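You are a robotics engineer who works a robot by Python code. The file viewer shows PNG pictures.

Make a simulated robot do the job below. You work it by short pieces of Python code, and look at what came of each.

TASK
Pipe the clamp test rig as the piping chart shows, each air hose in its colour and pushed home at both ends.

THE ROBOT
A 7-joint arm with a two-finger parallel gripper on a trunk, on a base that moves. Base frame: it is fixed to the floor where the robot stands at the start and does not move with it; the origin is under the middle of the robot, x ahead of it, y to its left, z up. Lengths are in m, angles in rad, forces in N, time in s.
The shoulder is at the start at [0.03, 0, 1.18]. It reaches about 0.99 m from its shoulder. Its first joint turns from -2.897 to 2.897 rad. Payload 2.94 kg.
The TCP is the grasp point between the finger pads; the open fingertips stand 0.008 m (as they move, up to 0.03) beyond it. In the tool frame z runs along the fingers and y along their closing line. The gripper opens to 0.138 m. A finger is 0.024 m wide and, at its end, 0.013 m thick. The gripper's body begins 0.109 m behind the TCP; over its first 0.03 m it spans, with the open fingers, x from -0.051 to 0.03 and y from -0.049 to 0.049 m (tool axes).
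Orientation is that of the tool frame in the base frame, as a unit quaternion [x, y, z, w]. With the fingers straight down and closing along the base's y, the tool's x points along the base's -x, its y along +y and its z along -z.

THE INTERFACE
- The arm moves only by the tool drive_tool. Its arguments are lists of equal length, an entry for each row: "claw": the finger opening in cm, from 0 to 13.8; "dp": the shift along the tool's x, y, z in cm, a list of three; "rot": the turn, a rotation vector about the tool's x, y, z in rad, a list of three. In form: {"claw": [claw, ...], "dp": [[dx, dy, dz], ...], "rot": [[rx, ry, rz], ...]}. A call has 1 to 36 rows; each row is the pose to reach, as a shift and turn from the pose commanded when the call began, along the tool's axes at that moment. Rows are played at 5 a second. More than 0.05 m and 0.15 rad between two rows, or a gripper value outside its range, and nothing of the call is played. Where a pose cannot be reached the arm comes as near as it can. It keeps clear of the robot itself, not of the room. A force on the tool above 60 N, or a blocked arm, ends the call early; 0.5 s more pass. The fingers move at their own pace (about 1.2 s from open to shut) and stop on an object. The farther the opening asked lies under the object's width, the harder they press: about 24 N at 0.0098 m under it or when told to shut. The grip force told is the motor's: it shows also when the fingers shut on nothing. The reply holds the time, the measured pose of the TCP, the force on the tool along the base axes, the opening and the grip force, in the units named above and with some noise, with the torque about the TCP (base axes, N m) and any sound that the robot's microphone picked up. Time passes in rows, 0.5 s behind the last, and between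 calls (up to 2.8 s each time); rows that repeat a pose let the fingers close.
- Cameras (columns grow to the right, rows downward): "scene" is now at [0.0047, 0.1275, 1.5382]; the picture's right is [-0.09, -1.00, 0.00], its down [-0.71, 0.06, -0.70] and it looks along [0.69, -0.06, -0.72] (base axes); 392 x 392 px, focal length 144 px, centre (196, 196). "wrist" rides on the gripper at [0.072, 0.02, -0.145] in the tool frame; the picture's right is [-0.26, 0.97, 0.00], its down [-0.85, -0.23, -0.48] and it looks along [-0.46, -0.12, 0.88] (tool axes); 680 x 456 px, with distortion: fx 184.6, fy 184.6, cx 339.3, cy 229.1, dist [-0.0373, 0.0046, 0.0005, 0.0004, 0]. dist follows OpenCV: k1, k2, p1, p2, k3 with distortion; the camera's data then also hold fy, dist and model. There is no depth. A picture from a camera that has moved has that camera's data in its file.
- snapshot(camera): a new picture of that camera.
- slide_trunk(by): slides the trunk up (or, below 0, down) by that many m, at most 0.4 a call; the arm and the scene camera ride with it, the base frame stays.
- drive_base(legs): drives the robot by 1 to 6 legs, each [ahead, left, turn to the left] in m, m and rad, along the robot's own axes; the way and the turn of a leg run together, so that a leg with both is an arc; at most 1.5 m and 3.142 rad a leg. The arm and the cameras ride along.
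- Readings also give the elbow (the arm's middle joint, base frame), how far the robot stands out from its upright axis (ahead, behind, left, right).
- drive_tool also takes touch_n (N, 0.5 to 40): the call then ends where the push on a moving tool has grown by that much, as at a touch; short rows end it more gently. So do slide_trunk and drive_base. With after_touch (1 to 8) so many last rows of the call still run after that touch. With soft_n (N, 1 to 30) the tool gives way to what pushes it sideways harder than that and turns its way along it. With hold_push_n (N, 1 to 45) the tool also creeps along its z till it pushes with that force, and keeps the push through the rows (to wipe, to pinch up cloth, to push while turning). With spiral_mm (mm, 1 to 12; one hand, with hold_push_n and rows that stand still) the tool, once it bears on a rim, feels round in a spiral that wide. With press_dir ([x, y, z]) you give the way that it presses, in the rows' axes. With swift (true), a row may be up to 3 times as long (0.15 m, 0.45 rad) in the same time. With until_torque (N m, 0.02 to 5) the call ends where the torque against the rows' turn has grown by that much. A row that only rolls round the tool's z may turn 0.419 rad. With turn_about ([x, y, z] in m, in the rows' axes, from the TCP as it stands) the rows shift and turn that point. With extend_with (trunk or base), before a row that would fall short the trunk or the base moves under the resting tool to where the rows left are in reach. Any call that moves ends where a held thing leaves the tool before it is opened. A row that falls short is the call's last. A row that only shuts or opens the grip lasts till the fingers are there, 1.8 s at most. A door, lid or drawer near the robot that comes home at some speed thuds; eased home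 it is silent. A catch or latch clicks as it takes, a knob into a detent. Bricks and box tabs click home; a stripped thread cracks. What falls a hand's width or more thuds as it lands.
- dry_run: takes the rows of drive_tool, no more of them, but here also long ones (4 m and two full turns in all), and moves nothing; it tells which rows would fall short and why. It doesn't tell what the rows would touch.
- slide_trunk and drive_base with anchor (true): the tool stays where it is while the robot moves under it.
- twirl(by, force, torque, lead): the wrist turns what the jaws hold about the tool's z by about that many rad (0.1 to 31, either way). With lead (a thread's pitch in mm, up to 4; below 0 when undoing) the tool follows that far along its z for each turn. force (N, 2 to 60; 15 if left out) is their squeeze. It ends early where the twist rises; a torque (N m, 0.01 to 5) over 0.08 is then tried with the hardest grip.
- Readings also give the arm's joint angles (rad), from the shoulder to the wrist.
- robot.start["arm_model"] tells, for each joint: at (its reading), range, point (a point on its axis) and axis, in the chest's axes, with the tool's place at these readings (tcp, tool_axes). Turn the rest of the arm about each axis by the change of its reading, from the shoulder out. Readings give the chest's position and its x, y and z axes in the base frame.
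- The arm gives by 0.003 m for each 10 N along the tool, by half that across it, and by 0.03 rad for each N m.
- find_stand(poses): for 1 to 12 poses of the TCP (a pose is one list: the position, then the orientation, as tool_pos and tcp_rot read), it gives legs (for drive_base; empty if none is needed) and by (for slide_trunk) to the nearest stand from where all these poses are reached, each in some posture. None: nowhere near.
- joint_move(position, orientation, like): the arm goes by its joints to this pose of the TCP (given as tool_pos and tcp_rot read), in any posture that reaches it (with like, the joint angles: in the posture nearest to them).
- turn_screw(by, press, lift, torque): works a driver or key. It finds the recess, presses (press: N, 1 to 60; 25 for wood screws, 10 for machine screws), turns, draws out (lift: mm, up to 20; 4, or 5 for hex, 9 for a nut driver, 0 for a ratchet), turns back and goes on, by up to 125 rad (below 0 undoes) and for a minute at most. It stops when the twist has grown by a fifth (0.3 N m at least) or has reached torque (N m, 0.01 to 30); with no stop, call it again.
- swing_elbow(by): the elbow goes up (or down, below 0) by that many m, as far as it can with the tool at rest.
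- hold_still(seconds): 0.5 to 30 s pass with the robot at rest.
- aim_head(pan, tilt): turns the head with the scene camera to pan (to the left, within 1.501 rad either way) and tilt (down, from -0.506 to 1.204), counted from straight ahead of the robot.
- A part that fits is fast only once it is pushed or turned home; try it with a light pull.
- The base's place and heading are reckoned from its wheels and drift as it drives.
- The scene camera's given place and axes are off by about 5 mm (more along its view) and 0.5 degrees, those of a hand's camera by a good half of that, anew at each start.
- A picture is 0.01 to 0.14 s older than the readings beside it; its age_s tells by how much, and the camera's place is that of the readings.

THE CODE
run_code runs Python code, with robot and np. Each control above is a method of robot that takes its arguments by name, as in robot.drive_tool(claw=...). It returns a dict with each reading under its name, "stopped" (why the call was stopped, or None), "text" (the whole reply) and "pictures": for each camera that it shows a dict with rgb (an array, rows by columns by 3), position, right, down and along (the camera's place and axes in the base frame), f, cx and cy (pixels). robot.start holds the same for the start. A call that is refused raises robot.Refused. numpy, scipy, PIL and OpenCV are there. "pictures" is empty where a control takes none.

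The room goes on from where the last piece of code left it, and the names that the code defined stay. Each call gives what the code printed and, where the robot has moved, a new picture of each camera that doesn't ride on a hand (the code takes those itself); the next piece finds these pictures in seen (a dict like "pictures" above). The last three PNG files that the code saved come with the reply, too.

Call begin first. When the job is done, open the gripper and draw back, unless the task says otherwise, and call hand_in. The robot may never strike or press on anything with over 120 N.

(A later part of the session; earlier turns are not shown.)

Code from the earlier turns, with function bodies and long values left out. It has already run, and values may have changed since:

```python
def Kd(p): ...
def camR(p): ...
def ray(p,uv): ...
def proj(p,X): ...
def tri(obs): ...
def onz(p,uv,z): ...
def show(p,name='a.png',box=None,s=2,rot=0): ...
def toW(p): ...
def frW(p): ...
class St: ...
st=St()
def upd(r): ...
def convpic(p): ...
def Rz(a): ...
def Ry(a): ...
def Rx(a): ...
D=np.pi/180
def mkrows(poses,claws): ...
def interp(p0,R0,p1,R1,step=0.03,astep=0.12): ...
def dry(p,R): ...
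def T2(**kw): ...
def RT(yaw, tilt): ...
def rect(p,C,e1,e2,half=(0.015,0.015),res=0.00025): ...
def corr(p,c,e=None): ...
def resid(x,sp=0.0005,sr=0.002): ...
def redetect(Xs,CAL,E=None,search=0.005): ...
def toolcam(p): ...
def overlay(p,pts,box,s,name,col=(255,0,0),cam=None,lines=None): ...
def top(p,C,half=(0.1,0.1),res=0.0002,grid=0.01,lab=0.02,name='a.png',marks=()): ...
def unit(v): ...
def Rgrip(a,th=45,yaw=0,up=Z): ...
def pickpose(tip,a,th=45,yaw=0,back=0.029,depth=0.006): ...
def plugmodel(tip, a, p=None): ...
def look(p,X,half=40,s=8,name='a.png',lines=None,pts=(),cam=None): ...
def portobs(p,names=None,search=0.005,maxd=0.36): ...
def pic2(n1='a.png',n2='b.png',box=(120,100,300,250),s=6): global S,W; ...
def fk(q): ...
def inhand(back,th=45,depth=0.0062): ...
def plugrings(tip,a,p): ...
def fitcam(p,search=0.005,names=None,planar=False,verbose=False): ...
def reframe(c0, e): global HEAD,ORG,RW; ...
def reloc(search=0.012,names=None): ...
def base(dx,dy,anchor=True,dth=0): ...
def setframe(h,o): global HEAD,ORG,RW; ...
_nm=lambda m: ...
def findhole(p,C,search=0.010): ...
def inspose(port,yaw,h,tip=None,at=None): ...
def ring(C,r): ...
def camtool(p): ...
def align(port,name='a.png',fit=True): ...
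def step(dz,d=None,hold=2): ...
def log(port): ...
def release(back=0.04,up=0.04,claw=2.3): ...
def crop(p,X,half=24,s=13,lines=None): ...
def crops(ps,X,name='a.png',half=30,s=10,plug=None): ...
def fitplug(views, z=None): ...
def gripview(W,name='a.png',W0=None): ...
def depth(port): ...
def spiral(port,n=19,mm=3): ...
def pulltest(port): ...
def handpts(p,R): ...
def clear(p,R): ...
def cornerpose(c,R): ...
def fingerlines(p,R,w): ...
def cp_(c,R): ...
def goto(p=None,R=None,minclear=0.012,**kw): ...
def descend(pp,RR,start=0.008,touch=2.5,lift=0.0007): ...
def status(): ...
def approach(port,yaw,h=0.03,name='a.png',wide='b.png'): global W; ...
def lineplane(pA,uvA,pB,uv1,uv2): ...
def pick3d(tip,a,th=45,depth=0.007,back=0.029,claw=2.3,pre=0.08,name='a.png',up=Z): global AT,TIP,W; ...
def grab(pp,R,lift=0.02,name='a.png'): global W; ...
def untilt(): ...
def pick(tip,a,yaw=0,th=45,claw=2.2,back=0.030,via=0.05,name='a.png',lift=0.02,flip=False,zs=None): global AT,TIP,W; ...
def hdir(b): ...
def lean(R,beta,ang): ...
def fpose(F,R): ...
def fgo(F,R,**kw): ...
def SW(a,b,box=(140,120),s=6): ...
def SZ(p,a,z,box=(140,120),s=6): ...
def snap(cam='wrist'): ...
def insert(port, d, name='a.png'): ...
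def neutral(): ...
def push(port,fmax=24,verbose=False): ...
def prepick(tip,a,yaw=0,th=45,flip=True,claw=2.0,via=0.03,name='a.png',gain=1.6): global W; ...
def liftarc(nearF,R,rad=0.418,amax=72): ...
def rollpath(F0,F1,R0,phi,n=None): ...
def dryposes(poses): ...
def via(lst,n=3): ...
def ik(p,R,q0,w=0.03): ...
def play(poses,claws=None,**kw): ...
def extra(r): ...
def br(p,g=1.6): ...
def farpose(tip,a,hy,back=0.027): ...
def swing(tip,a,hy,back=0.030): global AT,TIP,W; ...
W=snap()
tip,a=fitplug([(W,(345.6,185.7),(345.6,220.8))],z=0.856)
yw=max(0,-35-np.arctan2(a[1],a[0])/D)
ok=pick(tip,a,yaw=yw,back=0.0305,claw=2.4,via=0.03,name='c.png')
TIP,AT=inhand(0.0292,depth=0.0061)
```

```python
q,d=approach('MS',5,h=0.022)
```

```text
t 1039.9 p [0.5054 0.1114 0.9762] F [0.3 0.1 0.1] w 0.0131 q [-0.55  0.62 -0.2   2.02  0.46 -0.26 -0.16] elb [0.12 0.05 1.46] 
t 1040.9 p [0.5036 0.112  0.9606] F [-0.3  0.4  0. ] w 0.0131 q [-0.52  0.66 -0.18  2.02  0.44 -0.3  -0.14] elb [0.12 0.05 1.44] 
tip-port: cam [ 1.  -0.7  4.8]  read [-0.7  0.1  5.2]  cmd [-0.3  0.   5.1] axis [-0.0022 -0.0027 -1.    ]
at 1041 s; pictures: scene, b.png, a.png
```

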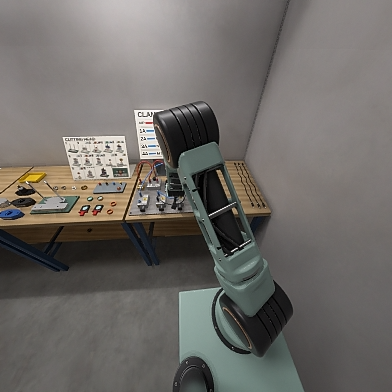

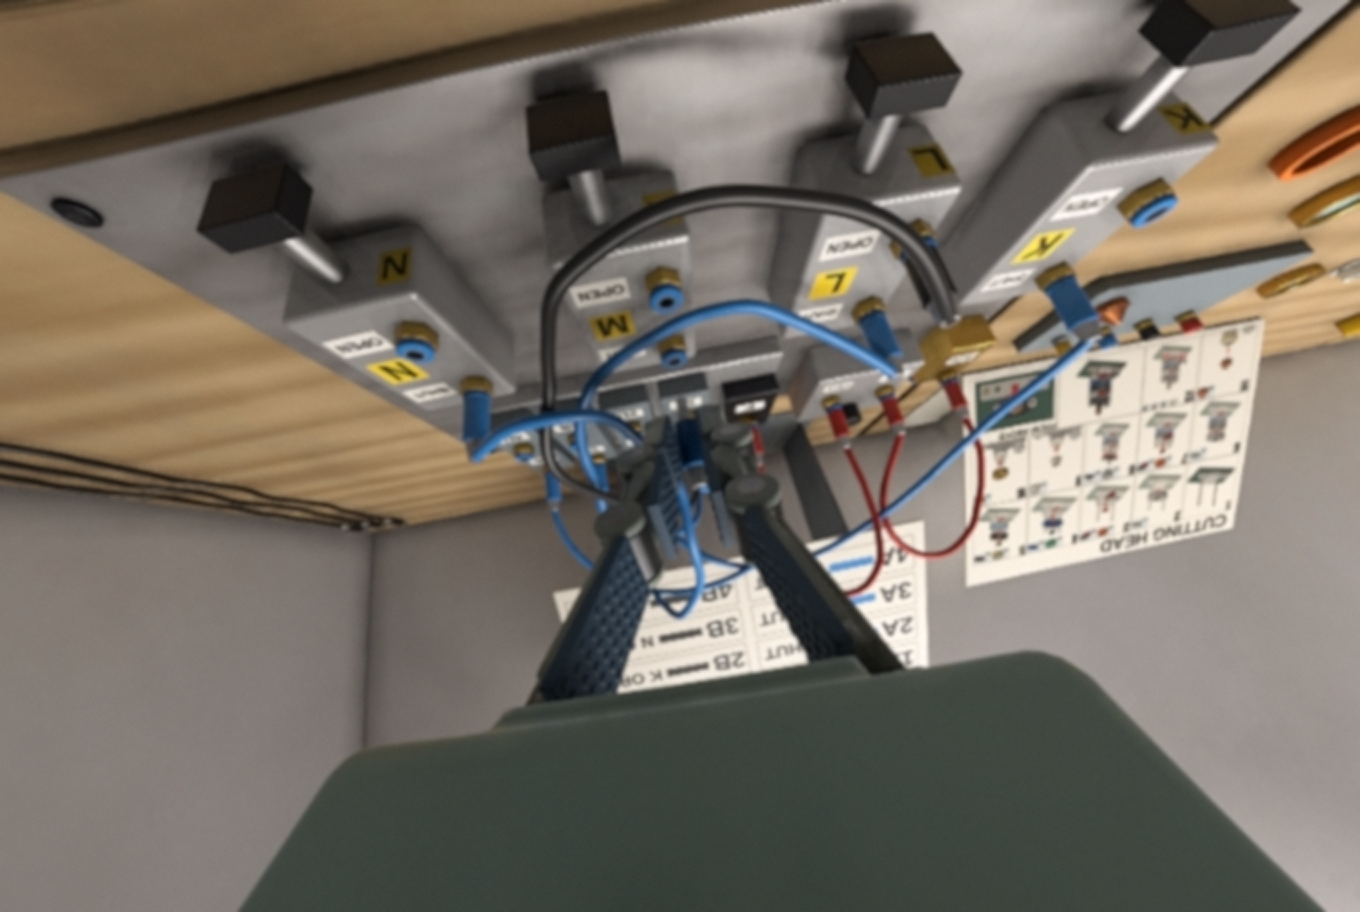

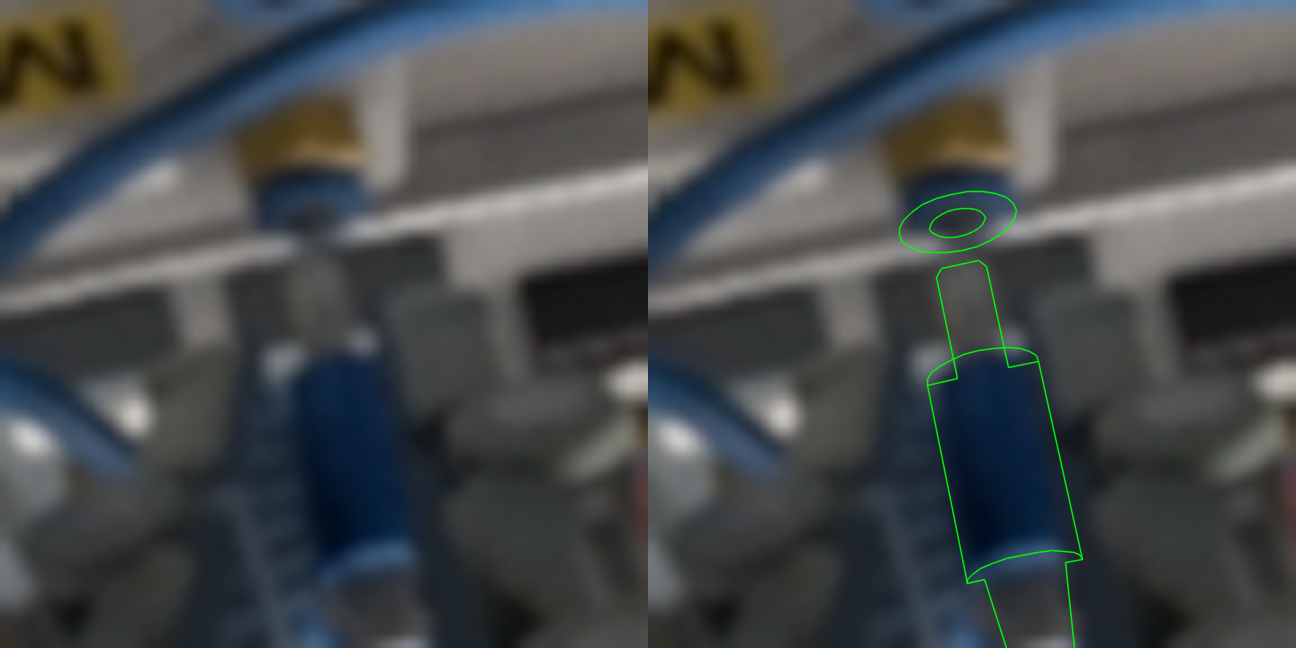

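```python
ok=insert('MS',d)
```

```text
try 0 0
1:-0 -1:-0 -2:-0 -4:2 -5:2 -7:4 -8:6 -10:4 -11:6 -13:7 -14:9 -16:11 -17:12 -19:15 -20:14['heard: snap']
 cmd [  0.    0.  -20.5] read [  1.   -0.2 -14.6] F [-1.5  0.3 13.7] T [-0.02 -0.23 -0.01] w 0.0131 ['heard: snap']
 cmd [ 0.   0.  -9.9] read [ -1.    0.6 -15.2] F [ 4.1  0.5 -7. ] T [-0.02  0.02  0.02] w 0.0131 []
HELD
tip-port: cam [ -0.4   0.1 -16.4]  read [ -0.8   0.7 -15.3]  cmd [  0.   0. -15.] axis [-0.0036 -0.0015 -1.    ]
RESULT MS ok
at 1060 s; pictures: scene, a.png
```

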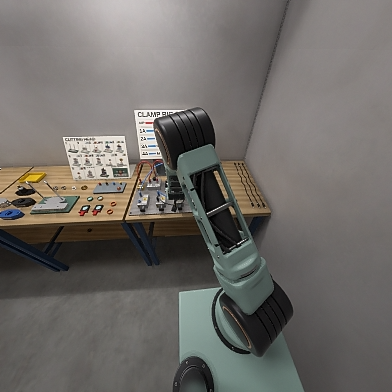

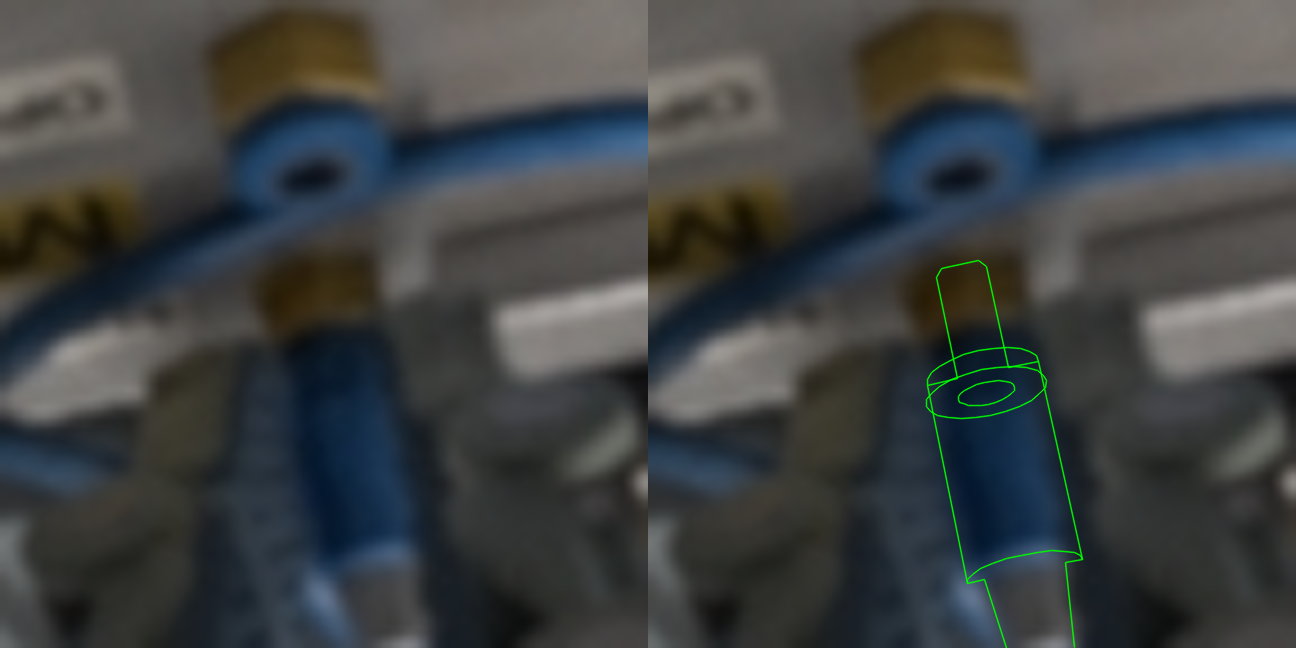

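```python
release(0.035,0.07)
goto([0.47,0.10,1.11],RT(5,30)); status()
goto([0.52,0.0,1.16],RT(5,5),hold=2); status()
pic2()
```

```text
t 1063.2 p [0.4684 0.1099 1.0165] F [-1.2  0.3 -0.2] w 0.0227 q [-0.67  0.48 -0.3   2.13  0.56 -0.22 -0.23] elb [0.07 0.04 1.49] 
t 1064.5 p [0.4707 0.1014 1.1092] F [0.8 0.1 0.5] w 0.0227 q [-1.1   0.48 -0.95  1.85  0.56  0.53 -0.19] elb [0.02 0.08 1.49] 
t 1066.3 p [ 0.5199 -0.0007  1.1608] F [ 0.6 -0.2 -0.1] w 0.0227 q [-0.53  0.76 -0.85  1.08  0.57  1.42 -0.28] elb [0.15 0.05 1.42]
at 1066 s; pictures: scene, a.png, b.png
```

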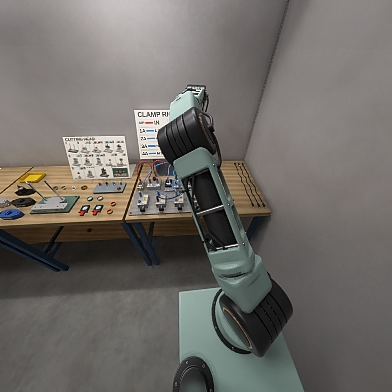

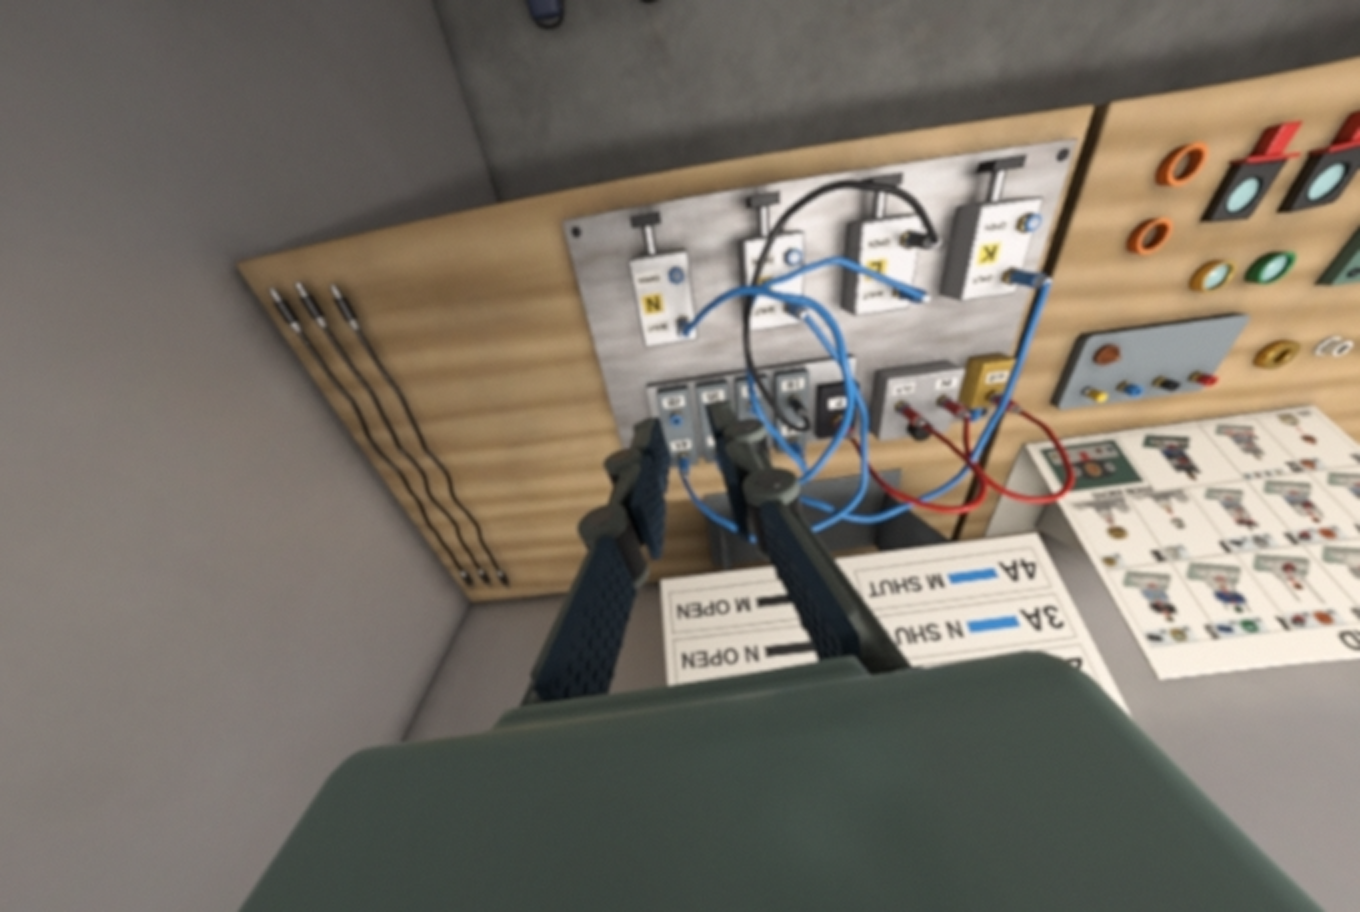

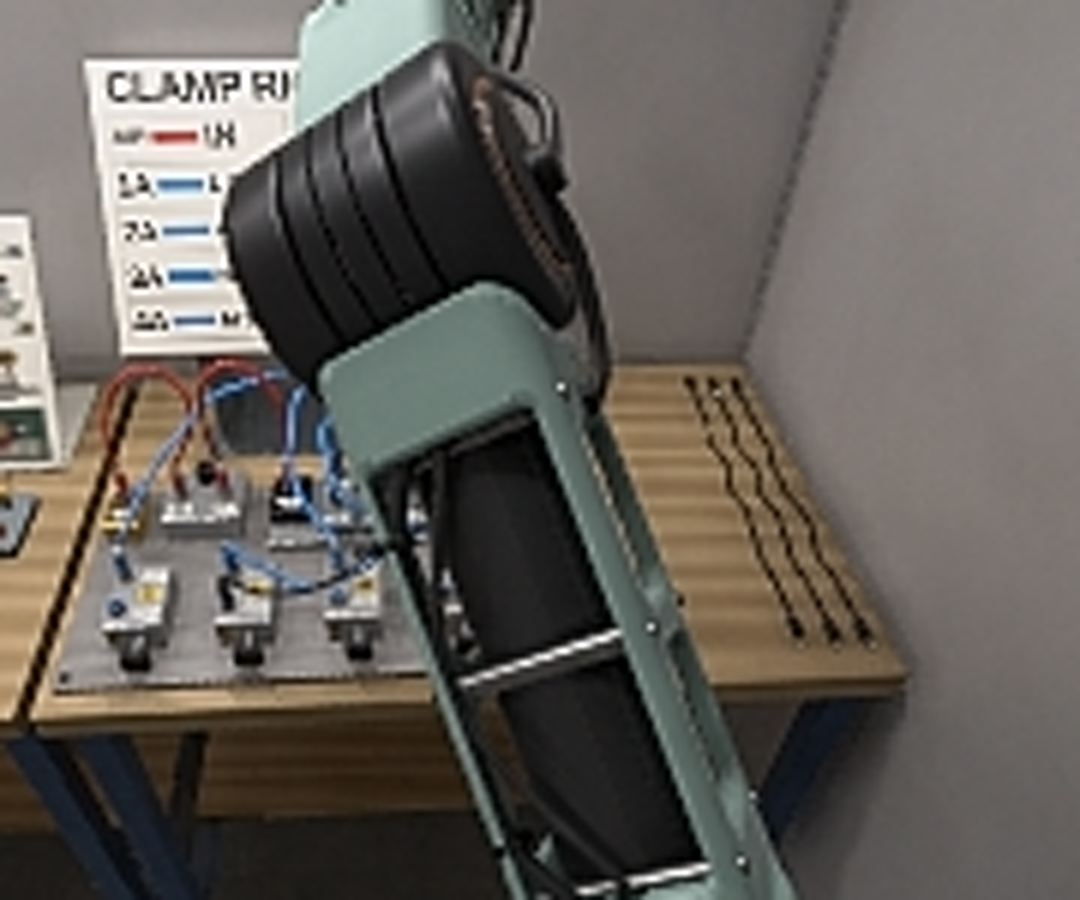

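```python
goto([0.50,-0.12,1.12],RT(0,0)); status()
c=toW(st.r['chest position']); base(0.045-c[0],-0.117-c[1],anchor=True)
goto([0.47,-0.22,0.98],RT(0,-28),hold=3); status()
p=reloc(0.012); p=reloc(0.005)
goto([0.475,-0.36,0.95],RT(8,-30),hold=3); status()
W=snap(); top(br(W,1.3),np.array([0.45,-0.39,0.856]),half=(0.06,0.05),res=0.00012); show(W,'b.png')
```

```text
t 1067.7 p [ 0.4998 -0.1198  1.1196] F [ 0.1 -0.7 -0.5] w 0.0227 q [-0.36  0.8  -0.86  1.18  0.58  1.4  -0.43] elb [0.17 0.01 1.42] 
[] chest [ 0.0437 -0.1163  1.182 ]
t 1071.8 p [ 0.4982 -0.1203  1.1182] F [0.4 1.1 0.2] w 0.0227 q [-0.88  0.33 -1.06  1.88  0.32  1.11 -0.31] elb [ 0.18 -0.03  1.52] 
t 1073.8 p [ 0.47   -0.2197  0.9812] F [-0.6 -0.3 -0.6] w 0.0227 q [-0.36  0.88 -0.83  1.63  0.43  1.37 -0.6 ] elb [ 0.36 -0.03  1.39] 
fitcam 2 [ 3.2  0.3 -0.2 -0.2  0.1 -0.3] rms 0.01
reloc failed [('NO', array([545.5125, 187.1565]), array([0., 0., 0.])), ('B4', array([546.0085, 320.681 ]), array([0., 0., 0.]))]
fitcam 2 [ 3.2  0.3 -0.2 -0.2  0.1 -0.3] rms 0.01
reloc failed [('NO', array([545.5125, 187.1565]), array([0., 0., 0.])), ('B4', array([546.0085, 320.681 ]), array([0., 0., 0.]))]
t 1075.6 p [ 0.4751 -0.3585  0.9509] F [-0.1  0.6  0.2] w 0.0227 q [-0.09  1.03 -0.82  1.43  0.36  1.34 -0.87] elb [ 0.4  -0.11  1.34]
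at 1076 s; pictures: scene, a.png, b.png
```

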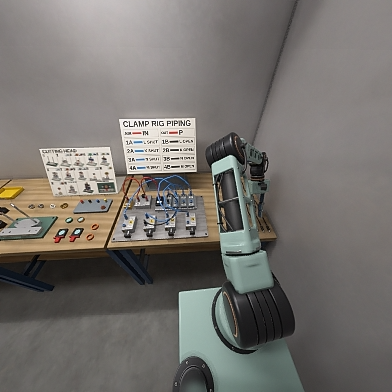

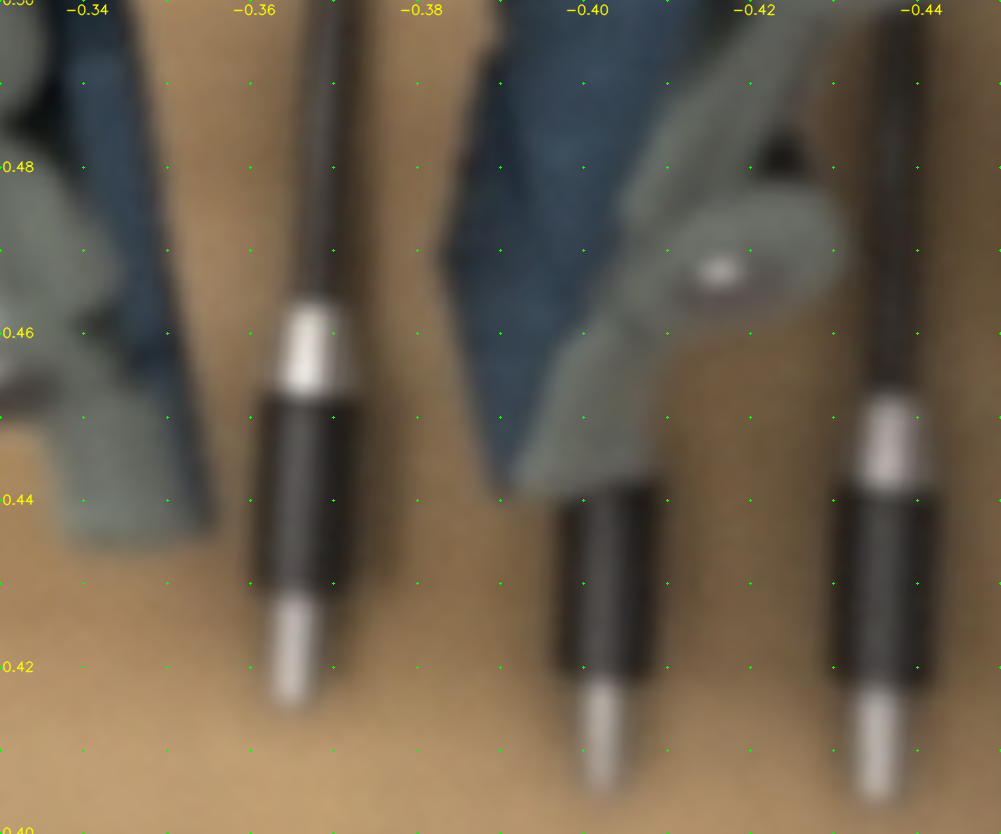

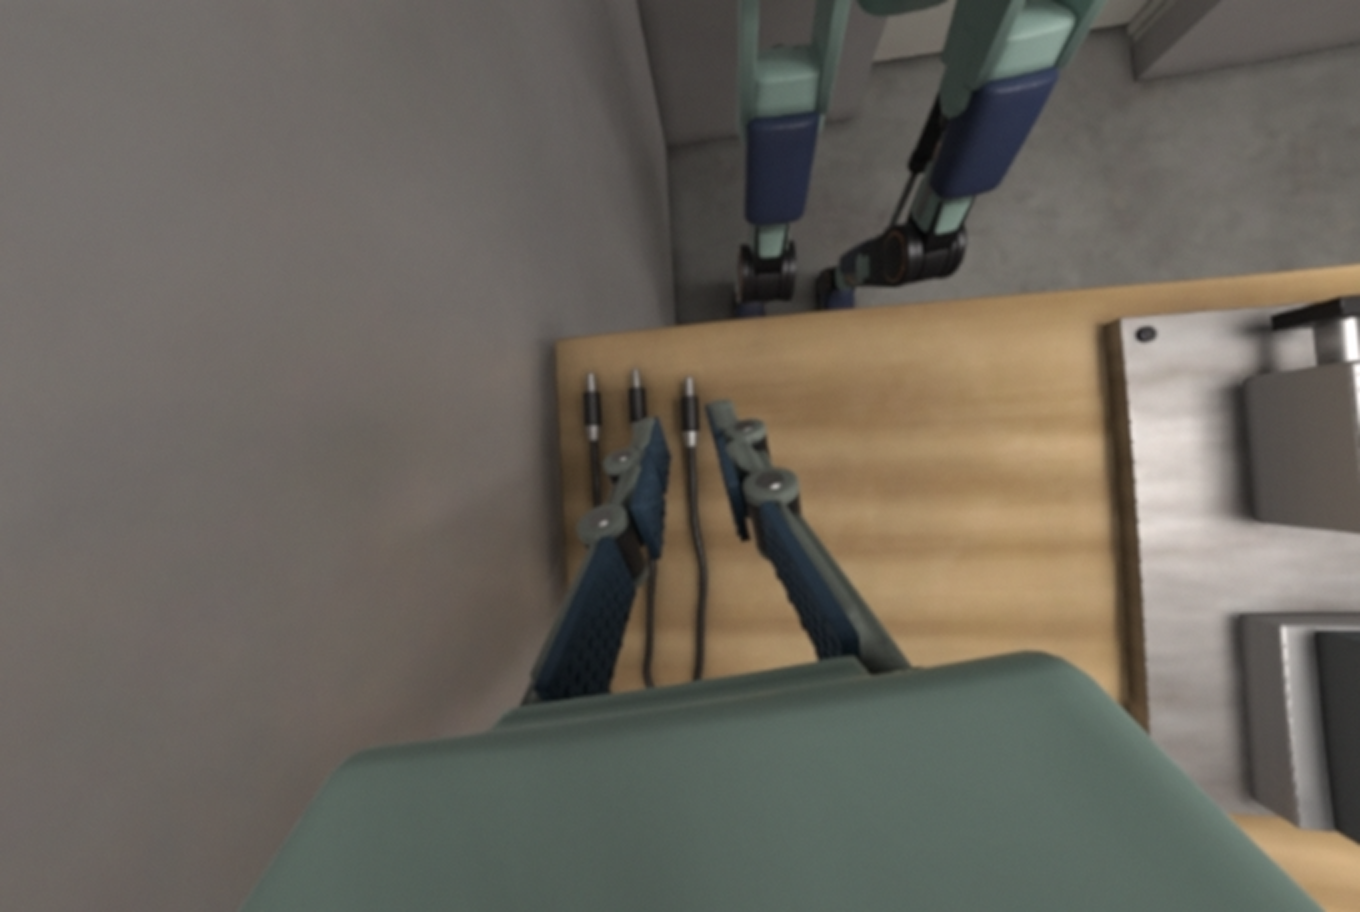

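```python
tip=np.array([0.4153,-0.365,0.856]); a=unit([-0.0475,0.0025,0])
ok=pick(tip,a,yaw=7,back=0.0315,claw=2.2,name='c.png'); print(ok)
if ok:
    fgo([0.475,-0.33,0.96],RT(8,-32))
    fgo([0.50,-0.24,1.02],RT(22,8))
    fgo([0.54,-0.14,1.03],RT(50,40))
    fgo([0.60,-0.07,1.01],RT(70,45),hold=3)
    pic2()
```

```text
pick [ 0.4592 -0.3658  0.879 ] {'chart': np.float64(0.244), 'wall': np.float64(0.06), 'reach': np.float64(0.634)}
touch dz -0.0002
t 1082.8 p [ 0.4614 -0.365   0.9006] F [ 0.5 -0.2  0. ] w 0.0131 q [ 0.    1.29 -0.76  1.16  0.3   1.57 -0.74] elb [ 0.43 -0.14  1.26] 
True
t 1084.3 p [ 0.467  -0.3307  0.982 ] F [0.5 0.3 0.4] w 0.0131 q [-0.16  0.96 -0.81  1.48  0.3   1.39 -0.81] elb [ 0.38 -0.09  1.37] 
t 1086.1 p [ 0.4801 -0.248   1.0303] F [-0.4  0.4  0.1] w 0.0131 q [-0.28  0.33 -0.76  2.09  0.49  0.76 -1.17] elb [ 0.21 -0.1   1.51] 
t 1087.9 p [ 0.5252 -0.1583  1.028 ] F [-0.1 -0.1  0. ] w 0.0131 q [ 0.14  0.38 -0.39  2.19  1.22  0.9  -2.32] elb [ 0.23 -0.15  1.5 ] 
t 1089.5 p [ 0.5916 -0.0915  1.0067] F [0.4 0.9 1.2] w 0.0131 q [ 0.1   0.64 -0.3   1.86  1.17  1.1  -2.38] elb [ 0.31 -0.15  1.45]
at 1090 s; pictures: scene, c.png, a.png, b.png
```

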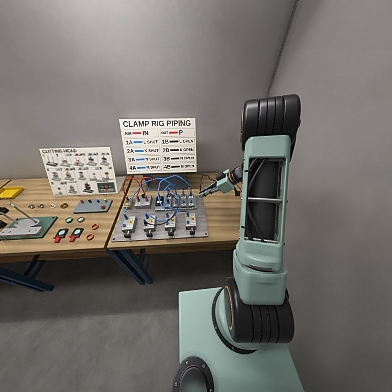

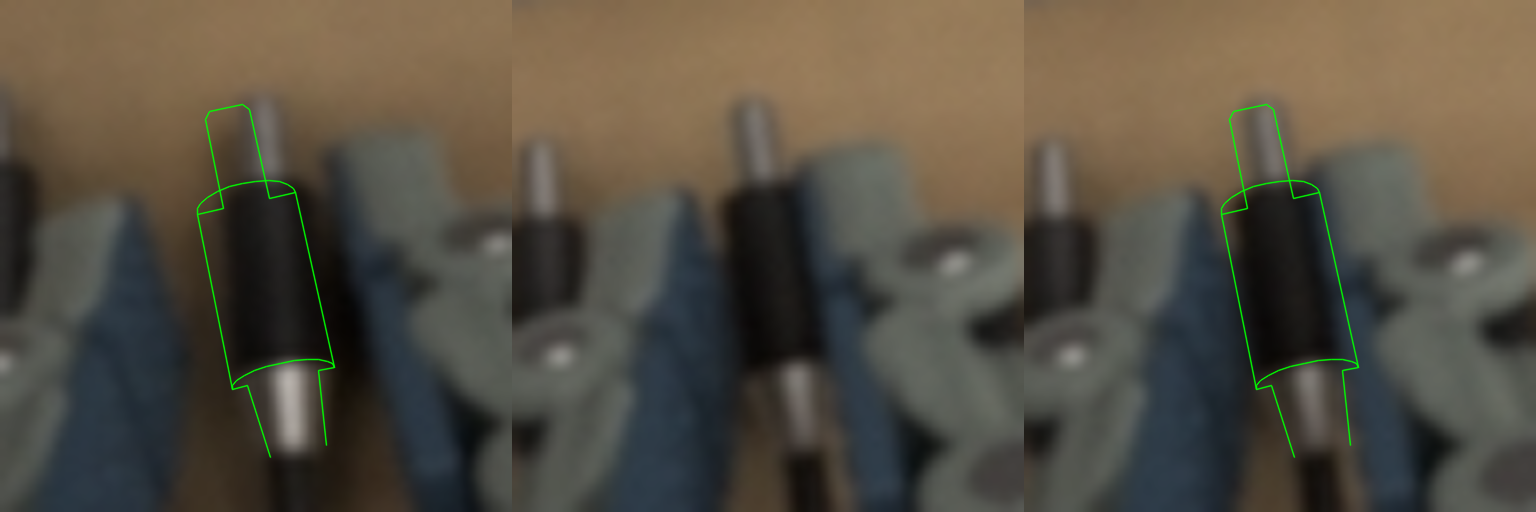

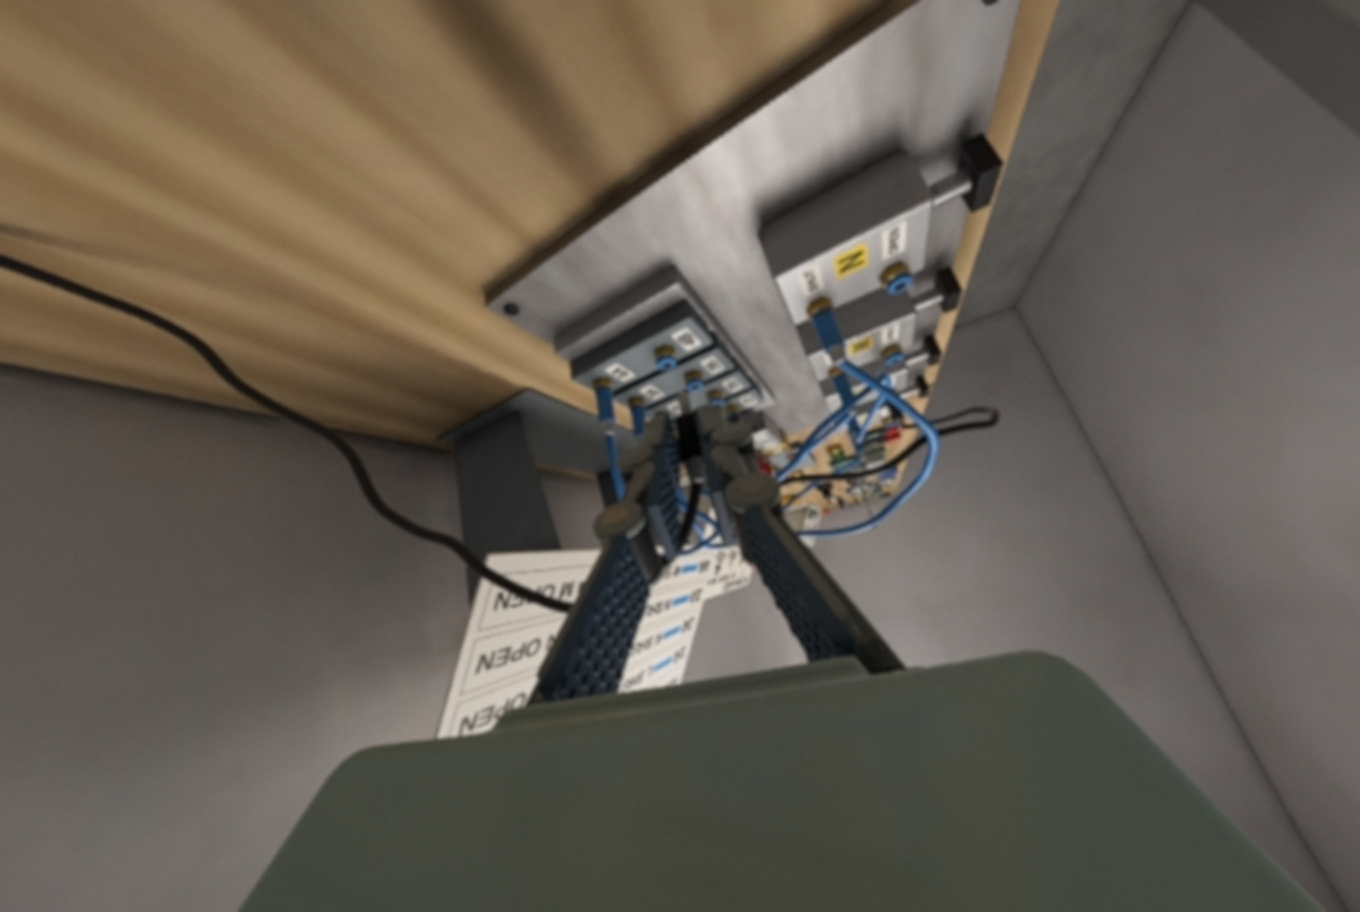

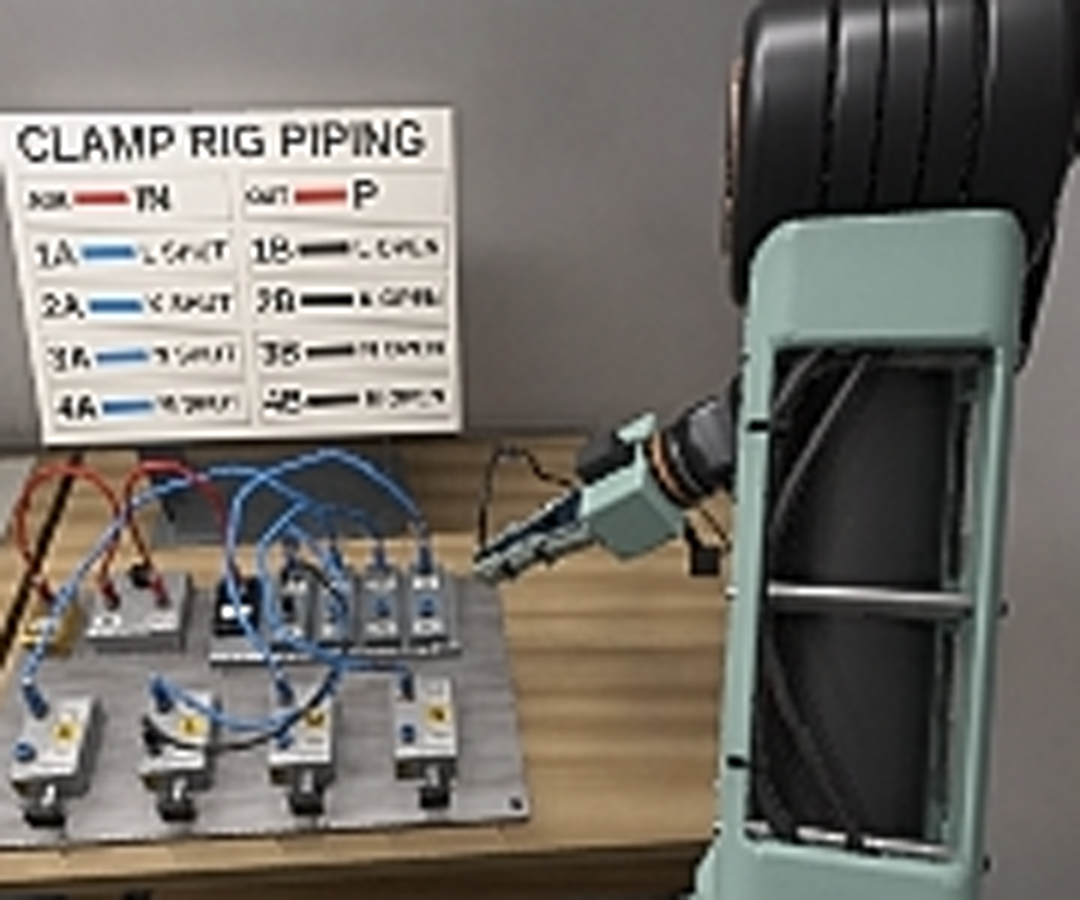

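```python
FREE=['B2','B3','B4','NO','MO','KO']
def reloc(search=0.012,names=None):
    p=snap(); q,e,o=fitcam(p,search,names or FREE,planar=True,verbose=True)
    if e is not None and len(o)>=2: print([a[0] for a in o]); reframe(p['position'],e)
    else: print('reloc failed',o)
    return p
fgo([0.615,0.01,0.99],RT(76,45),hold=3)
p=reloc(0.008); p=reloc(0.004)
W=snap(); gripview(br(W,2.2)); show(W,'b.png')
```

```text
t 1094.1 p [ 0.6082 -0.0134  0.9863] F [ 1.1  0.4 -0.1] w 0.0131 q [ 0.01  0.7  -0.21  1.8   1.19  1.03 -2.35] elb [ 0.33 -0.12  1.44] 
fitcam 4 [ 2.8 -1.2  0.5 -0.4  0.8  5.7] rms 0.14
['B3', 'B4', 'NO', 'MO']
fitcam 4 [-0.1  0.   0.6 -0.4  0.8 -0.4] rms 0.13
['B3', 'B4', 'NO', 'MO']
at 1097 s; pictures: scene, a.png, b.png
```

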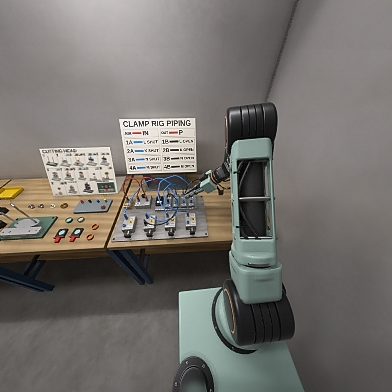

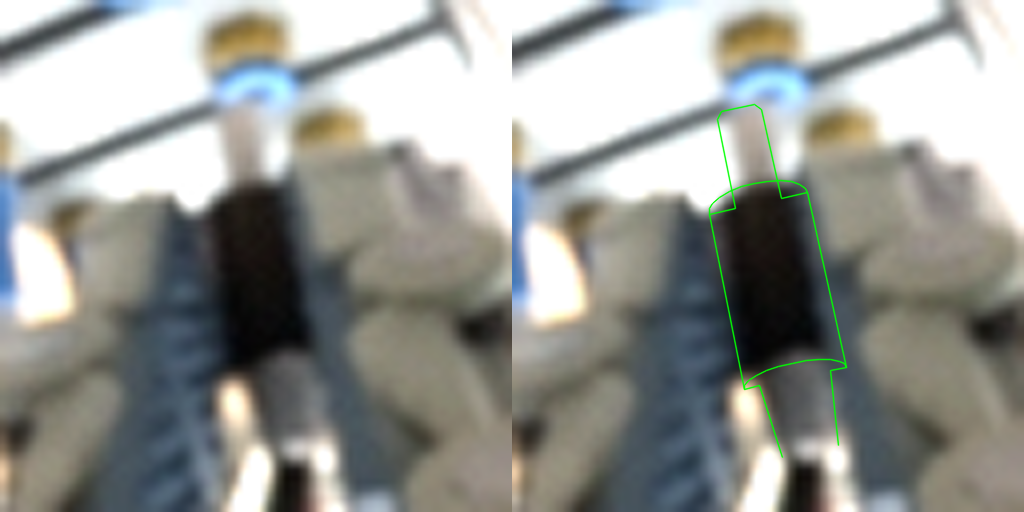

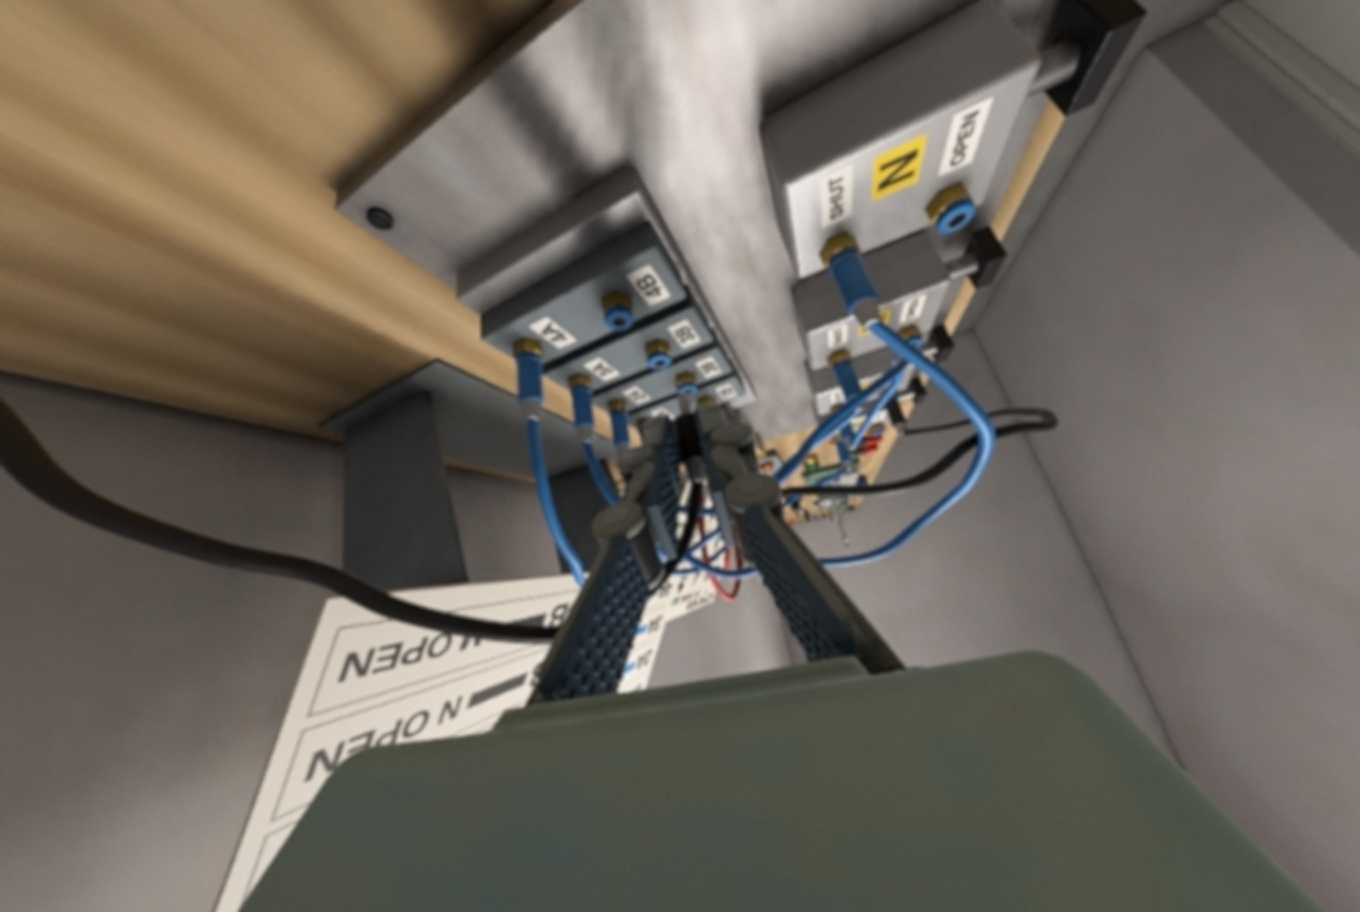

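```python
TIP=TIP+np.array([0,0.0009,0])
q,d=approach('B2',76,h=0.014)
```

```text
t 1100.7 p [0.6265 0.046  0.9675] F [-1.1 -0.1 -0.9] w 0.0131 q [-0.08  0.76 -0.18  1.76  1.25  0.95 -2.31] elb [ 0.35 -0.1   1.42] 
t 1102.2 p [0.6275 0.0469 0.9576] F [-0.1 -0.1 -0.3] w 0.0131 q [-0.08  0.78 -0.17  1.75  1.26  0.94 -2.33] elb [ 0.35 -0.1   1.41] 
fitcam 7 [ 1.4 -1.1  0.4  0.2 -0.8 -4.1] rms 0.89
tip-port: cam [1.1 0.8 4.8]  read [0.  0.4 4.2]  cmd [0.  0.2 4.6] axis [ 0.0026 -0.0035 -1.    ]
at 1102 s; pictures: scene, b.png, a.png
```

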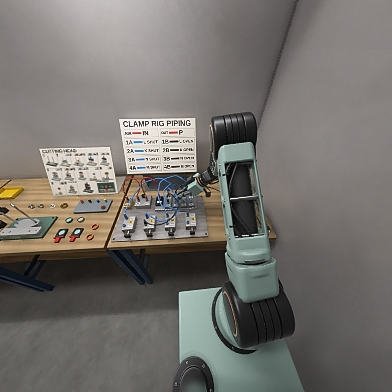

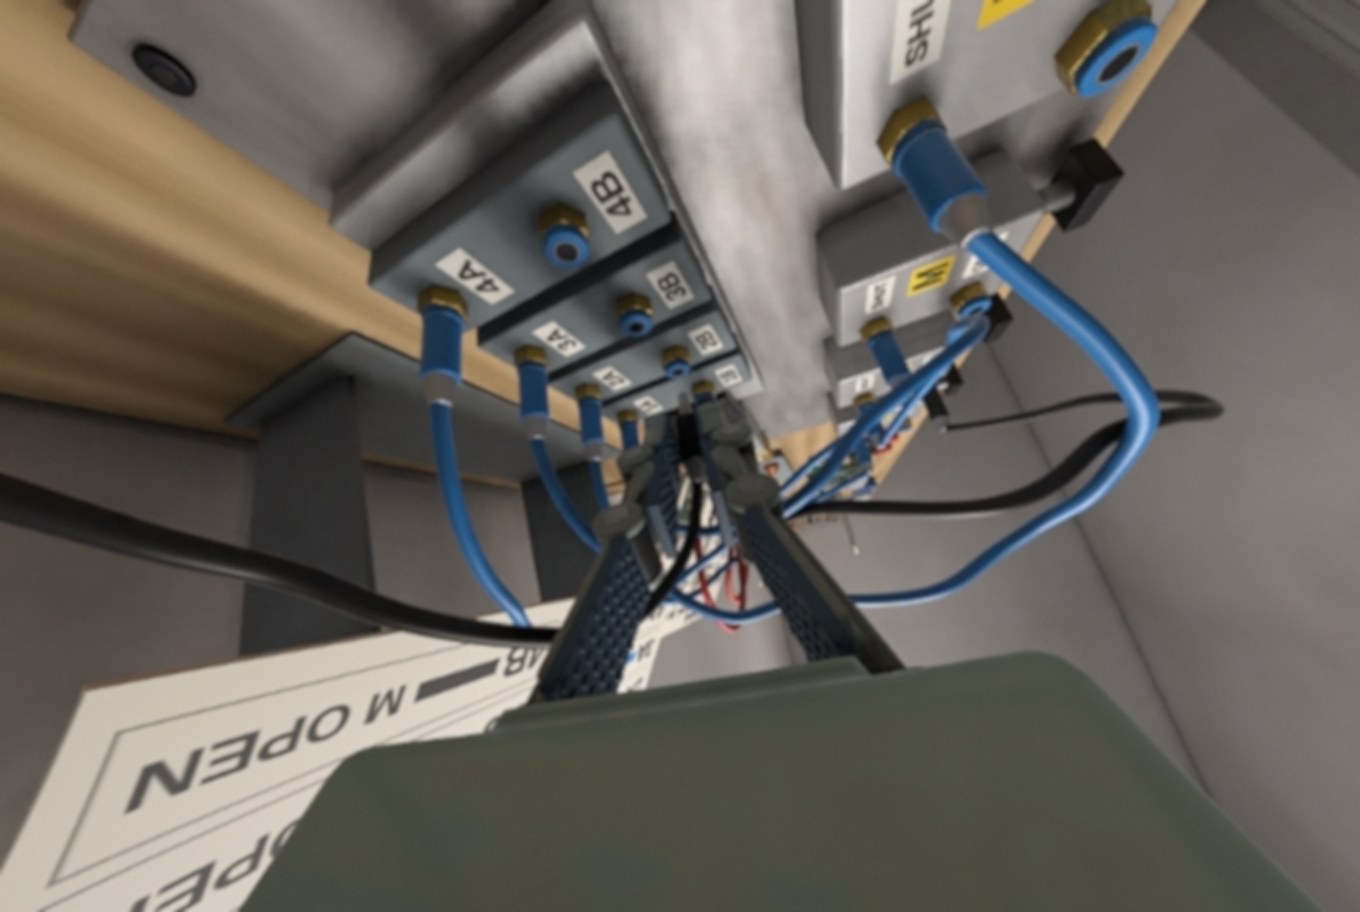

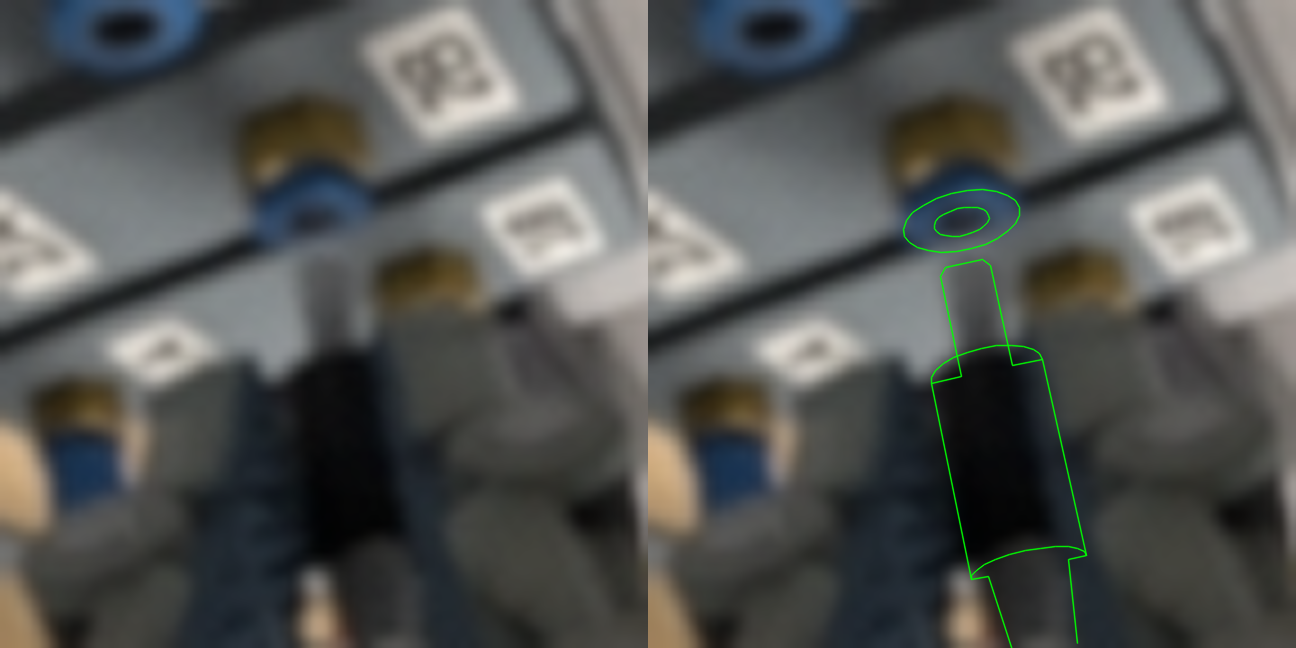

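```python
PN=list(FREE)
TIP=TIP+np.array([0,0.0006,0])
q,d=align('B2')
ok=insert('B2',d)
```

```text
fitcam 5 [ 1.8 -1.2  0.2  1.4  1.4 -2.8] rms 0.1
tip-port: cam [0.5 1.  4.6]  read [-0.6  0.5  4.2]  cmd [-0.6  0.3  4.6] axis [ 0.0005 -0.0024 -1.    ]
try 0 0
1:-0 -1:-0 -2:0 -4:2 -5:3 -7:5 -8:4 -10:6 -11:8 -13:10 -14:12 -16:14 -17:15 -19:13['heard: snap']
 cmd [  0.   0. -19.] read [ -1.2  -0.9 -12.6] F [-3.1  0.9 12.6] T [0.3  0.06 0.07] w 0.0131 ['heard: snap']
 cmd [  0.    0.  -11.1] read [ -1.7   0.3 -13.8] F [-2.6  0.8 -4.5] T [-0.05  0.09  0.08] w 0.0131 []
HELD
fitcam 4 [ 0.9 -0.3 -1.   0.5  1.1 -2.2] rms 0.06
tip-port: cam [ -0.7   0.5 -14.1]  read [ -1.5   0.3 -13.7]  cmd [  0.    0.  -12.9] axis [-0.0012 -0.0034 -1.    ]
RESULT B2 ok
at 1119 s; pictures: scene, a.png
```

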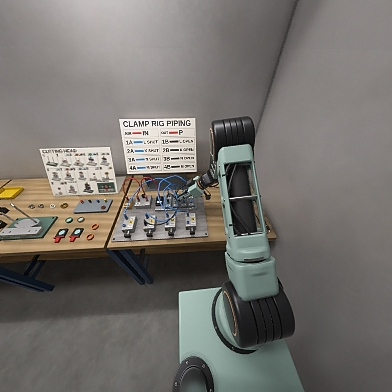

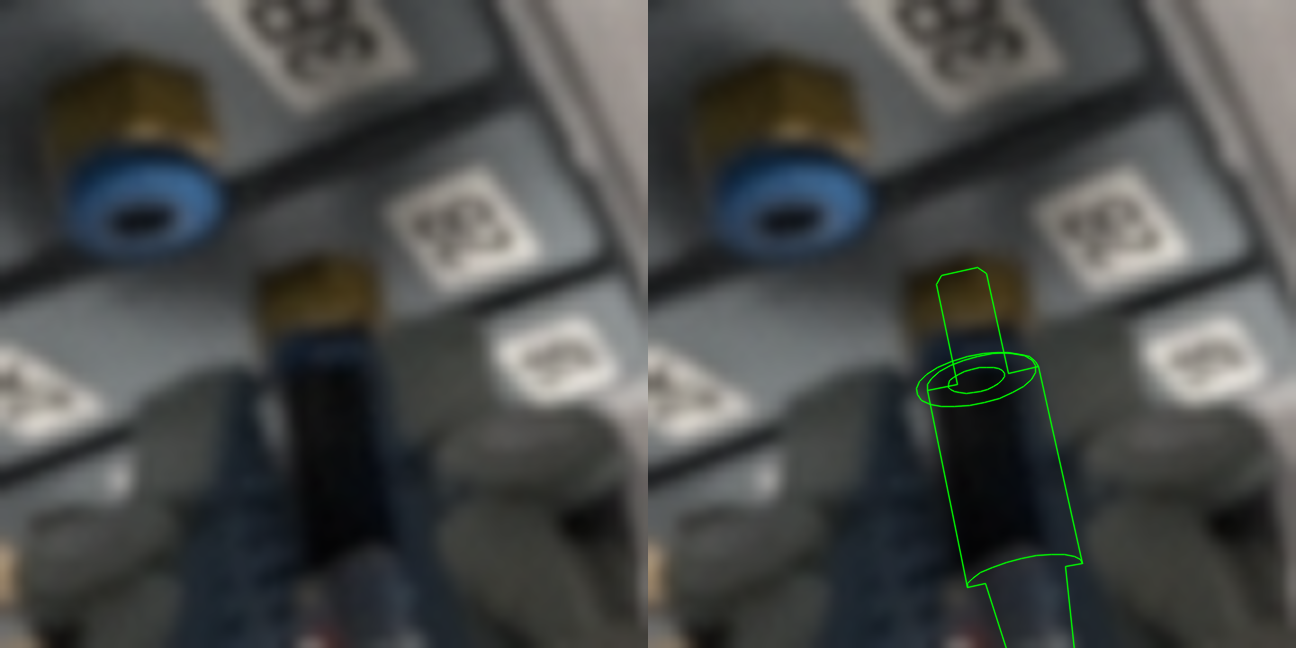

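```python
FREE.remove('B2'); PN=list(FREE)
release(0.09,0.035)
goto([0.60,-0.12,1.03],RT(70,35)); status()
goto([0.62,-0.18,1.09],RT(70,10),hold=3); status()
pic2()
```

```text
t 1122.5 p [ 0.6069 -0.0418  0.9812] F [-0.9  0.1  0. ] w 0.0229 q [ 0.04  0.71 -0.24  1.8   1.17  1.06 -2.38] elb [ 0.34 -0.14  1.43] 
t 1123.8 p [ 0.6008 -0.1213  1.0286] F [-0.4 -0.4  0.2] w 0.0229 q [ 0.02  0.58 -0.39  1.78  0.99  1.08 -2.18] elb [ 0.3  -0.13  1.46] 
t 1125.3 p [ 0.6196 -0.1799  1.0905] F [ 0.5 -0.3  0.7] w 0.0229 q [-0.19  0.58 -0.58  1.5   0.52  1.19 -1.73] elb [ 0.3  -0.09  1.47]
at 1125 s; pictures: scene, a.png, b.png
```

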